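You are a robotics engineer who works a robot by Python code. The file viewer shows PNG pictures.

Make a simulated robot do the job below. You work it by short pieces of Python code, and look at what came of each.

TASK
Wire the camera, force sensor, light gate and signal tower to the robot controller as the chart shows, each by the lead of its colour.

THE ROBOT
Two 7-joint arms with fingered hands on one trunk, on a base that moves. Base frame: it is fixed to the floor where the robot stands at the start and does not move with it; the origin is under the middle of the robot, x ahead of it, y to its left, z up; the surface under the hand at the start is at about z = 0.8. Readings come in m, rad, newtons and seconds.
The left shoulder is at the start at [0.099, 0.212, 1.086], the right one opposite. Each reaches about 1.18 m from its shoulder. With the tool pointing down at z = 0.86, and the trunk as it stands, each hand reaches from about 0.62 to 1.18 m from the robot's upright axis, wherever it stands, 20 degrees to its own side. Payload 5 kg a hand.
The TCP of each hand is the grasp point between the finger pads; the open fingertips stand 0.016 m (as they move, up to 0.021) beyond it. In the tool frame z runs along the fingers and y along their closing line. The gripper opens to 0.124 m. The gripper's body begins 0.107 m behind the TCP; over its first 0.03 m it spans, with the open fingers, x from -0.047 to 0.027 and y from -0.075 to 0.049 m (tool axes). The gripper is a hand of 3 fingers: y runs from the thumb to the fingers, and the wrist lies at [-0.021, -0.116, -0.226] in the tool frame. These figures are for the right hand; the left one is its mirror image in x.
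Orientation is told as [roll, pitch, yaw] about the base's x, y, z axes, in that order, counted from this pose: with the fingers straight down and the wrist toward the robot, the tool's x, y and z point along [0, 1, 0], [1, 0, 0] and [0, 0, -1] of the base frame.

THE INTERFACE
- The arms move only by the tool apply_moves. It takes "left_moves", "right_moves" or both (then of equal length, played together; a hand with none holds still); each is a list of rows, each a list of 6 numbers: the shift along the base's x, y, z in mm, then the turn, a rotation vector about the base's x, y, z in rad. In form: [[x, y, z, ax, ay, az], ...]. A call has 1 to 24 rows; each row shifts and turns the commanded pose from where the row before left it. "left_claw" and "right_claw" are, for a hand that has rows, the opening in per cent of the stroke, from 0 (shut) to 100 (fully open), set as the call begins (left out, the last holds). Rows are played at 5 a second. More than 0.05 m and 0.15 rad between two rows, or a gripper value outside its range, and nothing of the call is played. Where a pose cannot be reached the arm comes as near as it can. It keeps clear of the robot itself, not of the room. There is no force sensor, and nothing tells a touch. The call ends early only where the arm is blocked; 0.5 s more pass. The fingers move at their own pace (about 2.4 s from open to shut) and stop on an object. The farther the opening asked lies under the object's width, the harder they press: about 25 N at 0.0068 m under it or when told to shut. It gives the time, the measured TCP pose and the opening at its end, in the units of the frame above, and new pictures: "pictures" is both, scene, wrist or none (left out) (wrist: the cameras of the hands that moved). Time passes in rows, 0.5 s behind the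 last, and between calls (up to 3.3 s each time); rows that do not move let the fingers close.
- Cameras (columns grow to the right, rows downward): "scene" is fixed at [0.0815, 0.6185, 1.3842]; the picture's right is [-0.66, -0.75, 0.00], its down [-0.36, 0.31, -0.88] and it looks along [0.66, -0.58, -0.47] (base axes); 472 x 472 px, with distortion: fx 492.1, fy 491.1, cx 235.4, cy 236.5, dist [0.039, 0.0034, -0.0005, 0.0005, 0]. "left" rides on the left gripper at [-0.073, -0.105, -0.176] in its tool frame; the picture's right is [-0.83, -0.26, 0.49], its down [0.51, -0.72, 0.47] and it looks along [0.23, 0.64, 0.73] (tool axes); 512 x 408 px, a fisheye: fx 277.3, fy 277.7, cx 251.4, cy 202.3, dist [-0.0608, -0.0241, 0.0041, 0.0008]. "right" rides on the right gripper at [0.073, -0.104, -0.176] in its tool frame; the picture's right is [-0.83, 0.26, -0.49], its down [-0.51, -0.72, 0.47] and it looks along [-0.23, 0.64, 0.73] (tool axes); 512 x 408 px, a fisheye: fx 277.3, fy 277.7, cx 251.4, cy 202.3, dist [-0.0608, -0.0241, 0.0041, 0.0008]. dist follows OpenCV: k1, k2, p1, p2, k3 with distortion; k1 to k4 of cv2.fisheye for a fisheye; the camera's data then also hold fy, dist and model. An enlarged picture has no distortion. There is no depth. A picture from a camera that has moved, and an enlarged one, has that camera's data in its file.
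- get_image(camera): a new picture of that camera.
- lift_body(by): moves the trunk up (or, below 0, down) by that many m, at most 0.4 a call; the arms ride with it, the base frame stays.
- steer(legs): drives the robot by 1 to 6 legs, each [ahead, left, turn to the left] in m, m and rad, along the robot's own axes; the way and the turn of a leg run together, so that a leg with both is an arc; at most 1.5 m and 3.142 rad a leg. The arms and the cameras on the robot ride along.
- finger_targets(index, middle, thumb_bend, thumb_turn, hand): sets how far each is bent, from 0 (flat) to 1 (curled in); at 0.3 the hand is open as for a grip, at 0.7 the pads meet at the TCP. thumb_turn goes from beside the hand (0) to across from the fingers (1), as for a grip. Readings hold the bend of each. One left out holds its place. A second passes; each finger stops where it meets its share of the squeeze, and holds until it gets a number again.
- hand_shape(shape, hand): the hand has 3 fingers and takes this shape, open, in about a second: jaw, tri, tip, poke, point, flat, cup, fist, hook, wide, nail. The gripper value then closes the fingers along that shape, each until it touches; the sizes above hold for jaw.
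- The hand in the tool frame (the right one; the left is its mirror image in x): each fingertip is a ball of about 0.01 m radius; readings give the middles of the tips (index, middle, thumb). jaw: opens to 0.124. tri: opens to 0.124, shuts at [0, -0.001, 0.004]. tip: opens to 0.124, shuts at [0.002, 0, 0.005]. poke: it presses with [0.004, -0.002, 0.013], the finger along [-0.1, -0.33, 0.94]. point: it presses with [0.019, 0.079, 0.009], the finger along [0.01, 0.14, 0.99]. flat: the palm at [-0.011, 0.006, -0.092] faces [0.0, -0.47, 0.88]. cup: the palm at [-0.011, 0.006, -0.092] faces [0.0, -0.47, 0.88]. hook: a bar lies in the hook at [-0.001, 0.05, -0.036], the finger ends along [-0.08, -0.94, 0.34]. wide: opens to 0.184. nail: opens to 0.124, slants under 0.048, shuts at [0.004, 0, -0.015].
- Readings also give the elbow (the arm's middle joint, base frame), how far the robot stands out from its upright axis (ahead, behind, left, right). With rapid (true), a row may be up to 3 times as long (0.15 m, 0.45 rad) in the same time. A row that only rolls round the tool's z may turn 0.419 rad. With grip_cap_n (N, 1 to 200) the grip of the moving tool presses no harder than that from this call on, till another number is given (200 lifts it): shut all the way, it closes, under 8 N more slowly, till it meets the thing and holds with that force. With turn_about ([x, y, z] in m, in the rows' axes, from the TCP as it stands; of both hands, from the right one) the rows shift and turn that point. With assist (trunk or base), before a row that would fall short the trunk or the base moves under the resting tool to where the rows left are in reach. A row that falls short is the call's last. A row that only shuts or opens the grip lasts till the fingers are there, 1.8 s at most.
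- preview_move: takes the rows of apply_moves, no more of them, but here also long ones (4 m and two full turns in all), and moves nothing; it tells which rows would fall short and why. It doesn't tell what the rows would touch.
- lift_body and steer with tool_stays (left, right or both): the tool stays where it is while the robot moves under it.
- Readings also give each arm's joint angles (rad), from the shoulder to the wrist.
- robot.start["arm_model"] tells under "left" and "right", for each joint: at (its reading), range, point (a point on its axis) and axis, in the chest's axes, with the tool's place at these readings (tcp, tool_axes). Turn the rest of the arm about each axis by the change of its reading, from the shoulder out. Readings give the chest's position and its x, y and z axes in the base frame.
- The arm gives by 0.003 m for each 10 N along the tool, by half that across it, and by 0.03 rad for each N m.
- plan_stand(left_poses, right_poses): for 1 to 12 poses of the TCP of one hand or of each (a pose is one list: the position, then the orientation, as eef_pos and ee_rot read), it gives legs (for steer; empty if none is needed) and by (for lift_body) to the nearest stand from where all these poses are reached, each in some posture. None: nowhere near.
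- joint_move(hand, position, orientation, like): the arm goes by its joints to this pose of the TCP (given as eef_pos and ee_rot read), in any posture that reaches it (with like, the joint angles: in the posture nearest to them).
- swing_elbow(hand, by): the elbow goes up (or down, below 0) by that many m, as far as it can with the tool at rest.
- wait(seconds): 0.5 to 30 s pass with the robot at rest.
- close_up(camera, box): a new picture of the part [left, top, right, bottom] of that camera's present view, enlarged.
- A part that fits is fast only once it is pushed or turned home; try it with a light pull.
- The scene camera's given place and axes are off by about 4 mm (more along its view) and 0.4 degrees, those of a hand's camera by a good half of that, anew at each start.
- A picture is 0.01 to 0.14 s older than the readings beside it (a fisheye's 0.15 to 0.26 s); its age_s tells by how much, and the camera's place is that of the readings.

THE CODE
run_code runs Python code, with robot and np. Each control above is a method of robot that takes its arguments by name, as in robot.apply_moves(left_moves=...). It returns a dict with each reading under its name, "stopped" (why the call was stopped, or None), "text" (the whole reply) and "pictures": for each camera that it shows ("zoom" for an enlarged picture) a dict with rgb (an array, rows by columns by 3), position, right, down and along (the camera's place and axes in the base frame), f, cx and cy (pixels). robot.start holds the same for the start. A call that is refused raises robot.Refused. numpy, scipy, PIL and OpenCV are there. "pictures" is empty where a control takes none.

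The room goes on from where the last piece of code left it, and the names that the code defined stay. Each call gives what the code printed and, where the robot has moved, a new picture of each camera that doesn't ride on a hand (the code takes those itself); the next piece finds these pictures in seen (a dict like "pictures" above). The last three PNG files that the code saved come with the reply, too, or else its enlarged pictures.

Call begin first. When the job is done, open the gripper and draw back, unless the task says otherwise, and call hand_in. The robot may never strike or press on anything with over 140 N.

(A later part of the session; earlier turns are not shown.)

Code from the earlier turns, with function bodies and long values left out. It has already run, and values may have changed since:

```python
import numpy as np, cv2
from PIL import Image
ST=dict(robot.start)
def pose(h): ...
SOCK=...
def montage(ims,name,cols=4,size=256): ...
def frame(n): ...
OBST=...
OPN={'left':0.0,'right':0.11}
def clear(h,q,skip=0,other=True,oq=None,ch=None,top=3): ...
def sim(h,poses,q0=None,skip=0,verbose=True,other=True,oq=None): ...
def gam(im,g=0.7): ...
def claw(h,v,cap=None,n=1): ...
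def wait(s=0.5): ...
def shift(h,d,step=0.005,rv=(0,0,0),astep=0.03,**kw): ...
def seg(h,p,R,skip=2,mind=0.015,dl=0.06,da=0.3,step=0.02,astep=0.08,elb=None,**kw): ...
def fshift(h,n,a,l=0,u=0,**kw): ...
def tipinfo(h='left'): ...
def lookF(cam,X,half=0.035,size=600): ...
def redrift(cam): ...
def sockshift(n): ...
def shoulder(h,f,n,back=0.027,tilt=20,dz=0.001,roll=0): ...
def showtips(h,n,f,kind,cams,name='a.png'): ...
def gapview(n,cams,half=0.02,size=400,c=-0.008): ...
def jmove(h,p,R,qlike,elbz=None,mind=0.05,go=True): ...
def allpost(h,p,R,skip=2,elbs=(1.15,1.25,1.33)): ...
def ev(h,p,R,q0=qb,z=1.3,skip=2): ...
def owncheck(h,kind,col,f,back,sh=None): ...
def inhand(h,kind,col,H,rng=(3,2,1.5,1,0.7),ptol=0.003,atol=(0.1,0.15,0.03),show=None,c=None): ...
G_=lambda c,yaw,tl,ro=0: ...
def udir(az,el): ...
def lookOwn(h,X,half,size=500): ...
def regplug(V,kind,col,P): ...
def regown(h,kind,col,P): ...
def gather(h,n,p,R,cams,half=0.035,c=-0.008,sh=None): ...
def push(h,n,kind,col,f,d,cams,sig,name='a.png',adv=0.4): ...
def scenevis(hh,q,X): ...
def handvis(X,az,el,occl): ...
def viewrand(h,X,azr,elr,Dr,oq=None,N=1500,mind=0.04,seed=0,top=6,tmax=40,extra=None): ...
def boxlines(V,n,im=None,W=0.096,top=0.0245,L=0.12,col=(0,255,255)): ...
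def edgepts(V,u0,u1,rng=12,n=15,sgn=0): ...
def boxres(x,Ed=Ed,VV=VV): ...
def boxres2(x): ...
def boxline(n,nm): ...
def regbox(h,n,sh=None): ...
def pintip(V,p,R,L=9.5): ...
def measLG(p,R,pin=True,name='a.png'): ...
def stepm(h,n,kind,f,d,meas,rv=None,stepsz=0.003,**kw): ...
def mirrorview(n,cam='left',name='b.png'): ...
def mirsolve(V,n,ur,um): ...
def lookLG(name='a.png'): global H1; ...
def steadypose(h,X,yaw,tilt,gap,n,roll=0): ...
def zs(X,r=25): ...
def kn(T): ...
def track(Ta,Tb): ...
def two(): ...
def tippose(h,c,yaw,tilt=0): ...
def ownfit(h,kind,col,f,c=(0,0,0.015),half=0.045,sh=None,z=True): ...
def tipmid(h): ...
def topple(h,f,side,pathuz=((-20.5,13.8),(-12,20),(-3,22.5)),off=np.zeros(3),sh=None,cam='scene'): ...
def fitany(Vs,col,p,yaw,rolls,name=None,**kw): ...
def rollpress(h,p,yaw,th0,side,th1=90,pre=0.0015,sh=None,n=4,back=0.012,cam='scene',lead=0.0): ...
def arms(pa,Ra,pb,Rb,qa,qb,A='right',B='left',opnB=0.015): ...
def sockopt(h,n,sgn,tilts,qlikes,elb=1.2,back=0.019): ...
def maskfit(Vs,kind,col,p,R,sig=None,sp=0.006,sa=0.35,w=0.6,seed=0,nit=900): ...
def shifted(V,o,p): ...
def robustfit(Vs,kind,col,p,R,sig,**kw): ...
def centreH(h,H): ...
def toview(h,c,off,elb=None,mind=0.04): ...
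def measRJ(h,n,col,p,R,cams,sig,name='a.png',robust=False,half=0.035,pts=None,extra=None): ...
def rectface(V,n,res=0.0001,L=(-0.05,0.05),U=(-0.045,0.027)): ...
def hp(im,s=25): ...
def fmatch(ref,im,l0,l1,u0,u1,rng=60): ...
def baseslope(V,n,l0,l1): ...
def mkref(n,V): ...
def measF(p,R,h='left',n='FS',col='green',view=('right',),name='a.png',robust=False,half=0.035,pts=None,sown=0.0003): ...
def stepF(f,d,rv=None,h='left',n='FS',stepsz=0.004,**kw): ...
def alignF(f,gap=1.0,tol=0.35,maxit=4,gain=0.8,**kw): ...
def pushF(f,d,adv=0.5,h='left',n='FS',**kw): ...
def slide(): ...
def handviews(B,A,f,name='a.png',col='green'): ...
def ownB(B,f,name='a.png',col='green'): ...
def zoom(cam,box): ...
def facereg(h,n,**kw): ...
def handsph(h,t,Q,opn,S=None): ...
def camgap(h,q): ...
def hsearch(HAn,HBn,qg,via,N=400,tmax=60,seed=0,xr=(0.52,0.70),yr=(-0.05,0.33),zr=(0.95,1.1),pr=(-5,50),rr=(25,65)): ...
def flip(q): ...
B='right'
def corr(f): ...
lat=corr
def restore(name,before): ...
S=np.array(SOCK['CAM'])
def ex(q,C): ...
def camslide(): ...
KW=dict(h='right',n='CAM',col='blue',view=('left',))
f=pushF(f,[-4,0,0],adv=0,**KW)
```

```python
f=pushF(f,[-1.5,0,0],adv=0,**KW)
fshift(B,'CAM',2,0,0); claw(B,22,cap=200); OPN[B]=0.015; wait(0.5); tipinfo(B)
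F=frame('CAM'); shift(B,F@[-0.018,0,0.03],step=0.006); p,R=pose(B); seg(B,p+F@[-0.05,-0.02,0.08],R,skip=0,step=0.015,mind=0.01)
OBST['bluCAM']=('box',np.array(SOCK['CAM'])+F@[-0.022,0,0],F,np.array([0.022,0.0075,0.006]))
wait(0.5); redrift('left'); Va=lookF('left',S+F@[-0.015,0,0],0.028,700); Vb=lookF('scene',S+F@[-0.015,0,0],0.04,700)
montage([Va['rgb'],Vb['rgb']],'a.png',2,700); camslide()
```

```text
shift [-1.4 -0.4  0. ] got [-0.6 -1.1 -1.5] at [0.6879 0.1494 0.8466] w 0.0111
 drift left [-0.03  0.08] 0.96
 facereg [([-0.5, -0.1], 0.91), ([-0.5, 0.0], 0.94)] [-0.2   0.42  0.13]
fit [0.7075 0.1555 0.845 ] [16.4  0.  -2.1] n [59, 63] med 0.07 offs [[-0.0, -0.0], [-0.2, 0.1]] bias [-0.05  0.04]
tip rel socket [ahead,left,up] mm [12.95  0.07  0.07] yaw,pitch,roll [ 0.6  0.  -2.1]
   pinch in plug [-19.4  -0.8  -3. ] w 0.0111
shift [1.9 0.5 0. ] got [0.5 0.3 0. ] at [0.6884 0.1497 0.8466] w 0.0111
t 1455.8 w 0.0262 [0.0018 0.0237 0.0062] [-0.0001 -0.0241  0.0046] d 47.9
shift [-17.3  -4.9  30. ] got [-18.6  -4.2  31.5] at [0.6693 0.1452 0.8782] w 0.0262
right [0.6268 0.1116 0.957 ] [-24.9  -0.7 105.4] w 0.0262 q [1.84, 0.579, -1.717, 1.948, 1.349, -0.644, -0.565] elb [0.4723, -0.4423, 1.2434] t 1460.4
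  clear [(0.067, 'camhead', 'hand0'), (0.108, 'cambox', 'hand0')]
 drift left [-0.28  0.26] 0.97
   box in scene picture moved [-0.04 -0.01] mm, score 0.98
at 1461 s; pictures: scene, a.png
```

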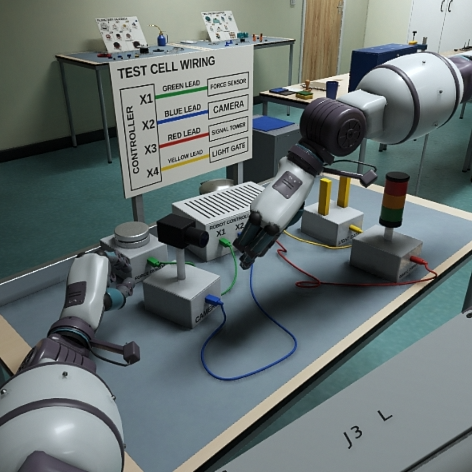

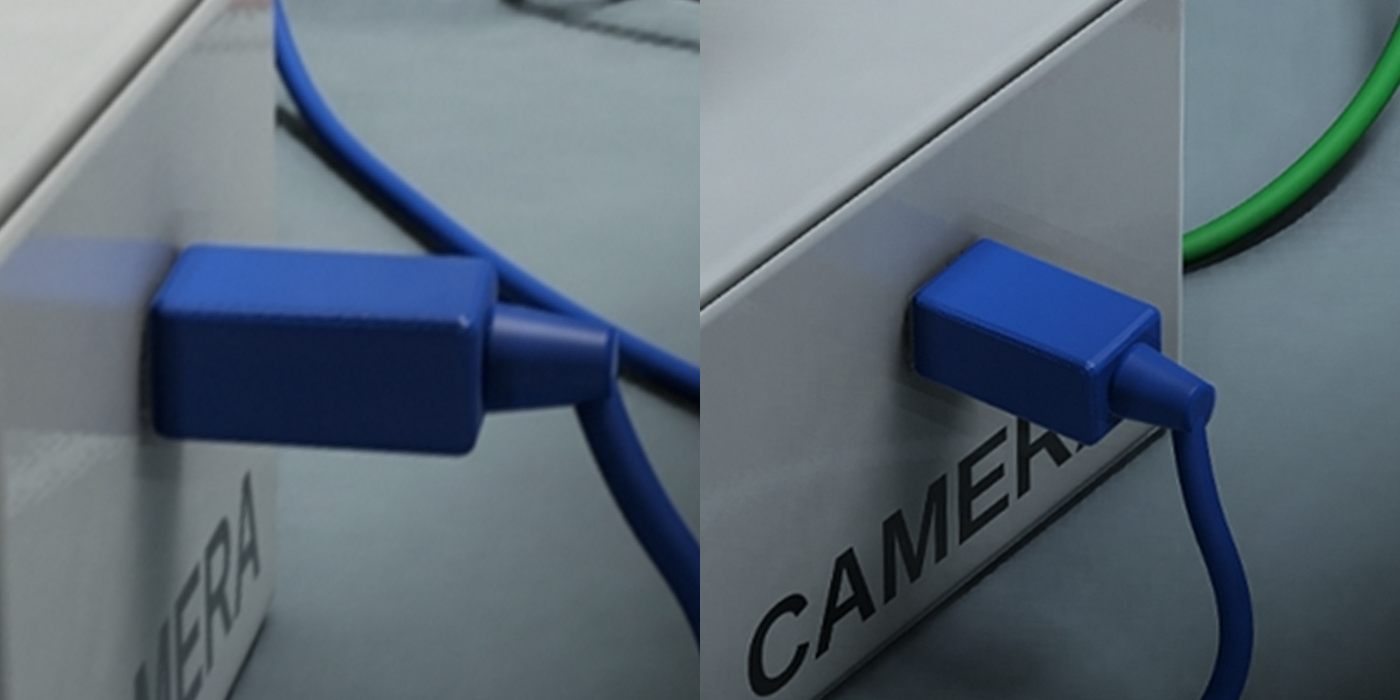

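```python
p,R=pose(B); seg(B,[0.60,0.02,1.10],R,skip=0,mind=0.04,elb=1.24)
pl,Rl=pose('left'); wl=[(pl+[-0.03,0.05,0.07],Rl),(np.array([0.70,0.40,1.08]),Rl)]
q_,res=sim('left',wl); assert min(r[1][0] for r in res)>0.04
for p,R in wl: seg('left',p,R,skip=0,mind=0.04,elb=1.1)
wait(1.0)
ims=[]
for n in ('X1','X2','X3','X4','FS','CAM','LG','ST'):
    X=np.array(SOCK[n])+frame(n)@[-0.012,0,0.003]; im=gam(lookF('scene',X,0.035,480)['rgb']).copy(); cv2.putText(im,n,(10,30),0,1,(255,255,0),2); ims.append(im)
montage(ims,'a.png',4,480)
z=zoom('scene',[105,40,265,200]); Image.fromarray(z['rgb']).save('b.png') if 'Image' in globals() else cv2.imwrite('b.png',z['rgb'][...,::-1])
```

```text
right [0.6004 0.0187 1.1011] [-24.9  -0.7 105.5] w 0.0262 q [1.852, 0.801, -1.424, 2.122, 1.576, -0.901, -0.675] elb [0.4154, -0.5319, 1.2686] t 1465.2
  clear [(0.16, 'camhead', 'hand0'), (0.209, 'tower', 'fore4')]
[0.7471 0.334  0.9851] err 0.000 path (0.074, 'table', 'fore7') end [(0.118, 'camhead', 'hand0'), (0.131, 'table', 'fore7'), (0.139, 'scenecam', 'upper4')] q [ 0.9   1.17 -0.88  1.59  0.41  0.59  1.12] elb [0.18 0.64 1.13]
[0.7  0.4  1.08] err 0.000 path (0.065, 'scenecam', 'upper5') end [(0.065, 'scenecam', 'upper5'), (0.213, 'camhead', 'hand0'), (0.243, 'campost', 'hand1')] q [ 0.87  1.4  -0.83  1.71  0.51  0.64  1.19] elb [0.13 0.68 1.22]
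left [0.7477 0.3324 0.9857] [-38.4 -54.9 -13.1] w 0.0066 q [0.918, 1.176, -0.906, 1.599, 0.435, 0.585, 1.11] elb [0.1815, 0.6418, 1.1262] t 1467.2
  clear [(0.116, 'camhead', 'hand0'), (0.132, 'table', 'fore7')]
left [0.7003 0.4002 1.0812] [-38.5 -54.8 -12.9] w 0.0066 q [0.421, 1.15, -0.122, 1.719, -0.173, 0.581, 1.723] elb [0.1006, 0.6444, 1.0988] t 1472.8
  clear [(0.151, 'scenecam', 'upper4'), (0.214, 'camhead', 'hand0')]
at 1474 s; pictures: scene, a.png, b.png
```

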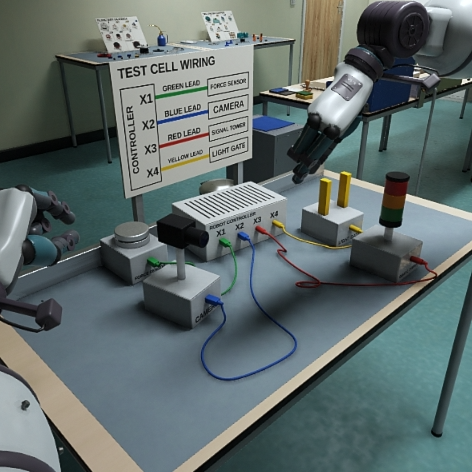

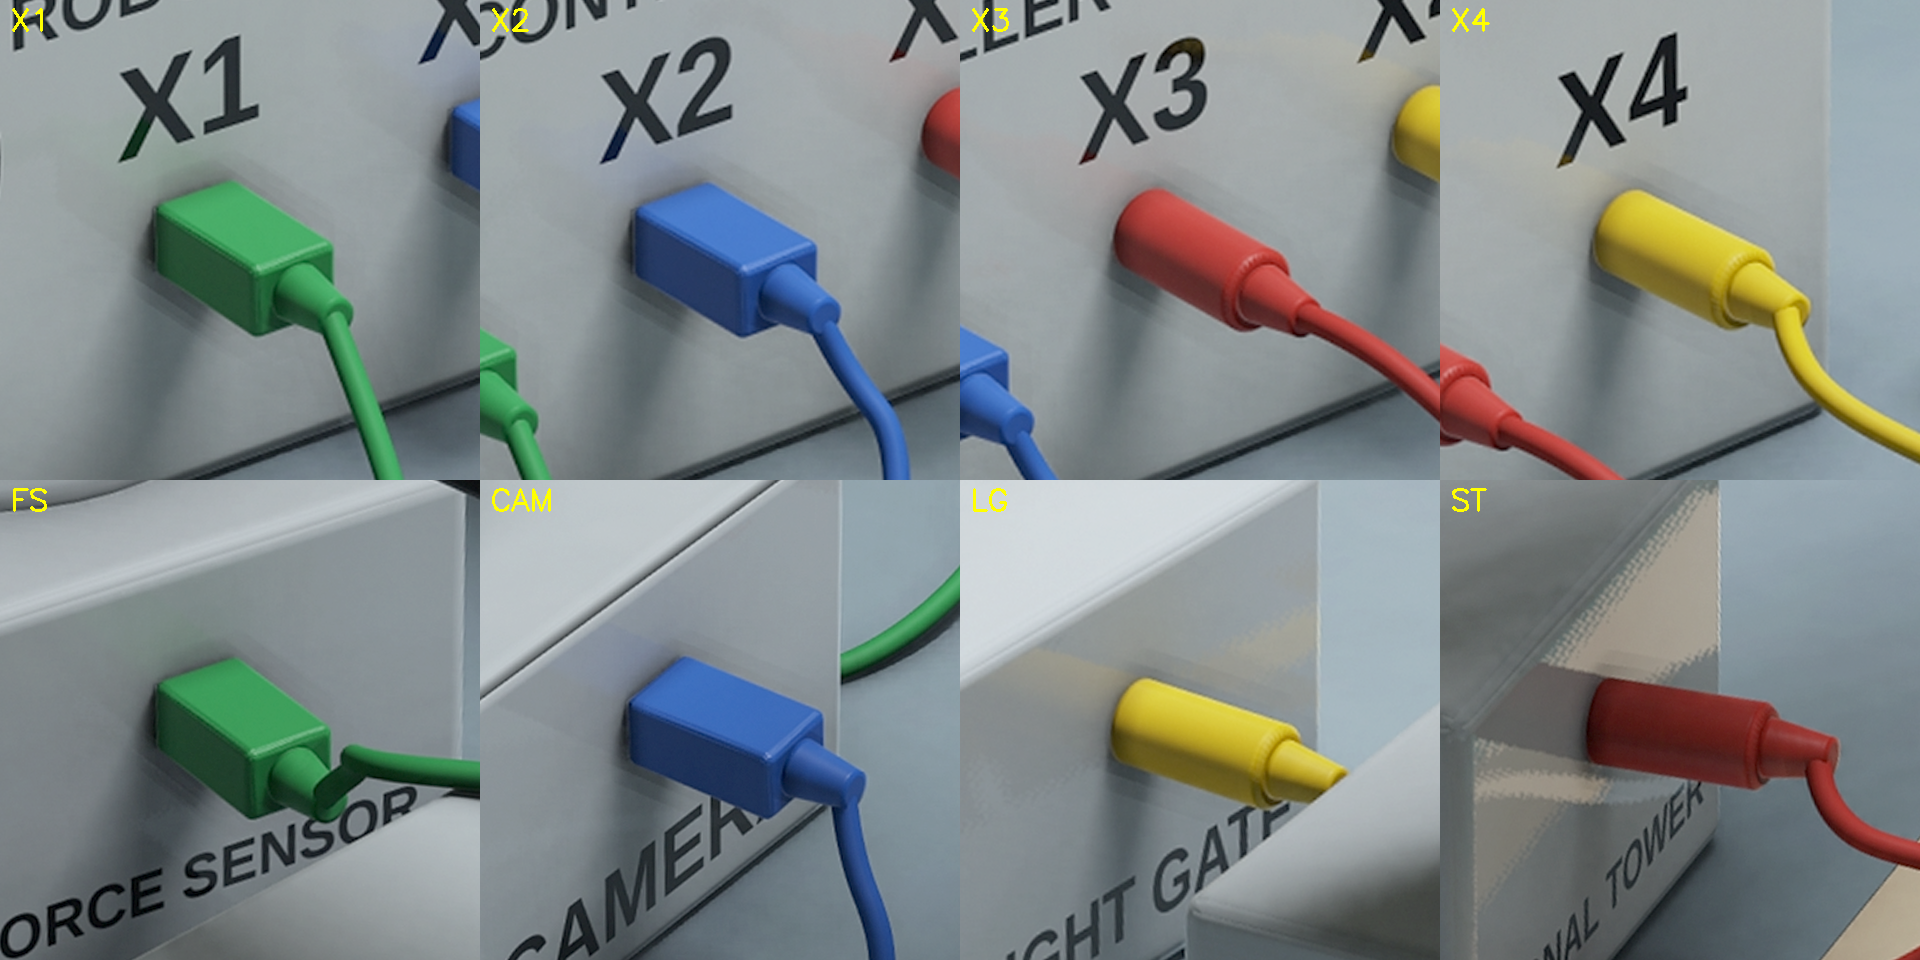

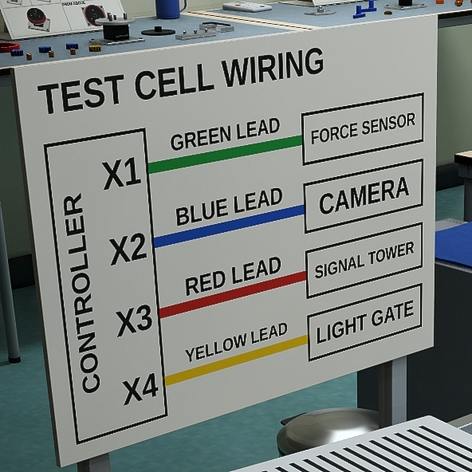

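```python
claw('left',100,cap=200); claw('right',100,cap=200); OPN['left']=OPN['right']=0.11; wait(5)
print(ST['left_gripper_width'],ST['right_gripper_width'],clear('left',ST['left_joint angles']),clear('right',ST['right_joint angles']))
now=robot.get_image(camera='scene')['pictures']['scene']['rgb']; st=robot.start['pictures']['scene']['rgb']
montage([st,now,(st*0.5+now*0.5).astype(np.uint8)],'a.png',3,640)
ims=[]
for n in ('X1','X2','X3','X4','FS','CAM','LG','ST'):
    X=np.array(SOCK[n])+frame(n)@[-0.012,0,0.003]; im=gam(lookF('scene',X,0.03,360)['rgb']).copy(); cv2.putText(im,n,(10,30),0,1,(255,255,0),2); ims.append(im)
montage(ims,'b.png',4,360)
```

```text
0.1201 0.1176 [(0.15, 'scenecam', 'upper4'), (0.209, 'table', 'hand3'), (0.222, 'camhead', 'hand1')] [(0.149, 'camhead', 'hand0'), (0.19, 'tower', 'hand3'), (0.224, 'campost', 'hand0')]
at 1490 s; pictures: scene, a.png, b.png
```

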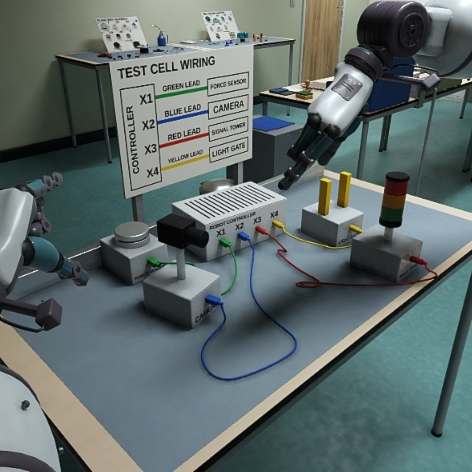

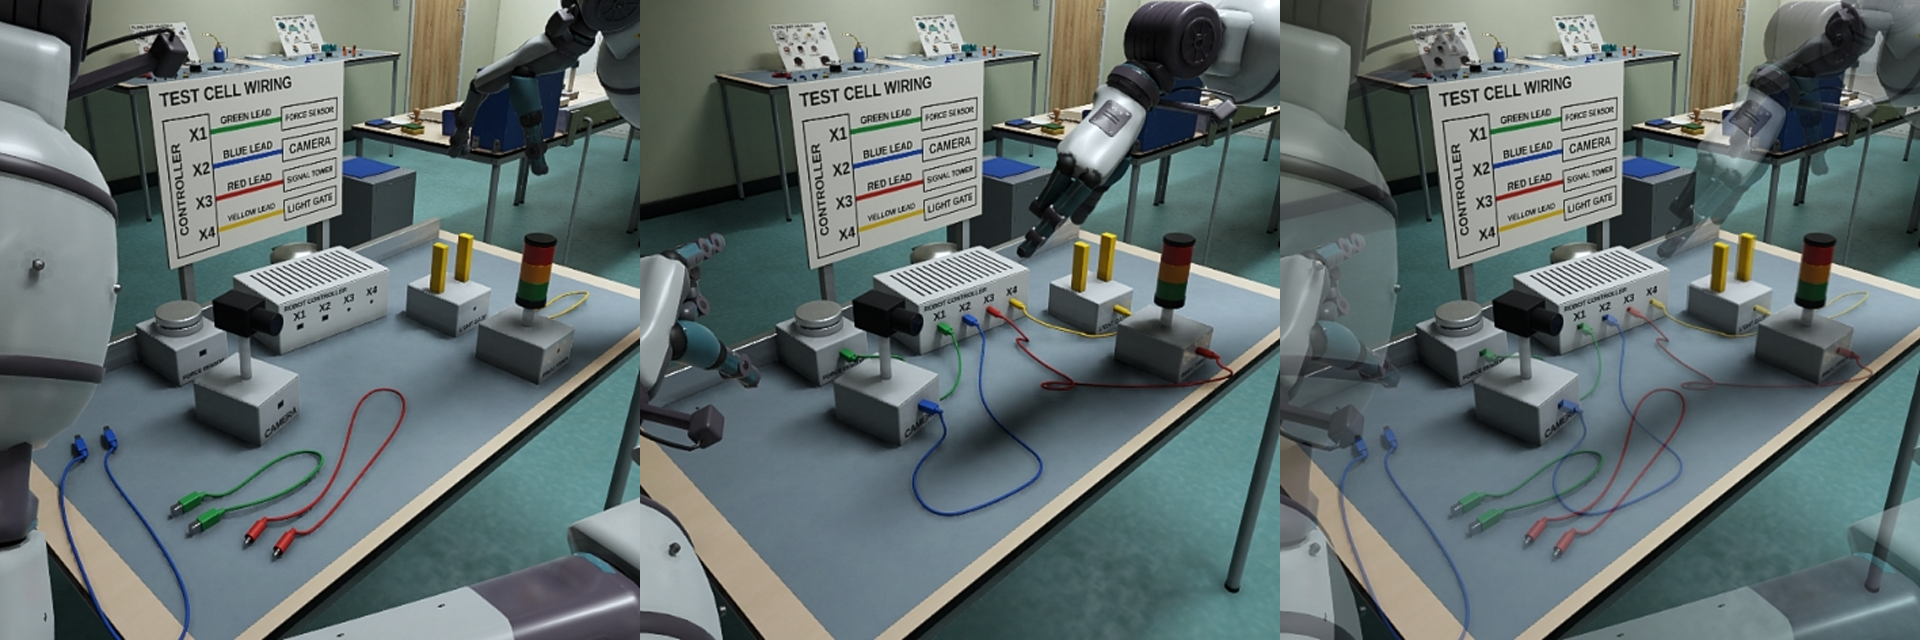

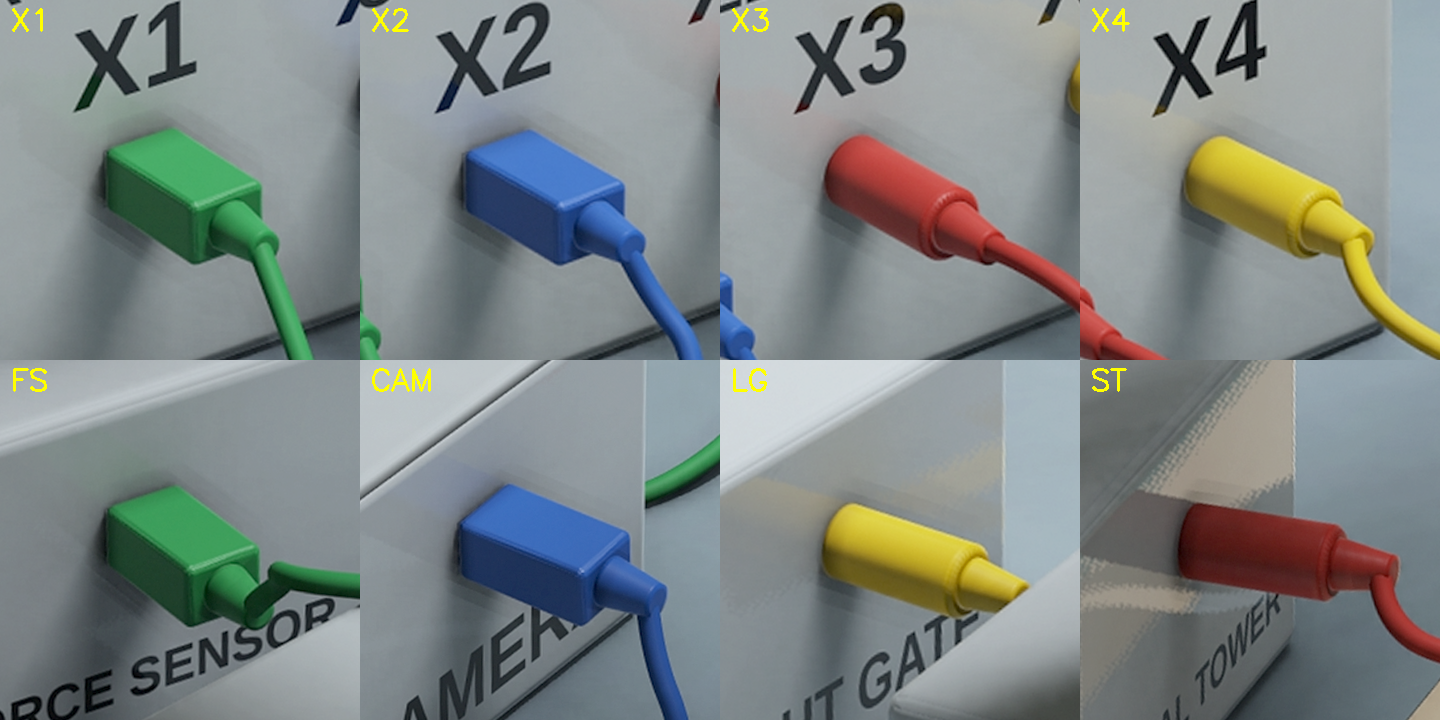

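Request:
hand_in()

```text
Handed in.
```

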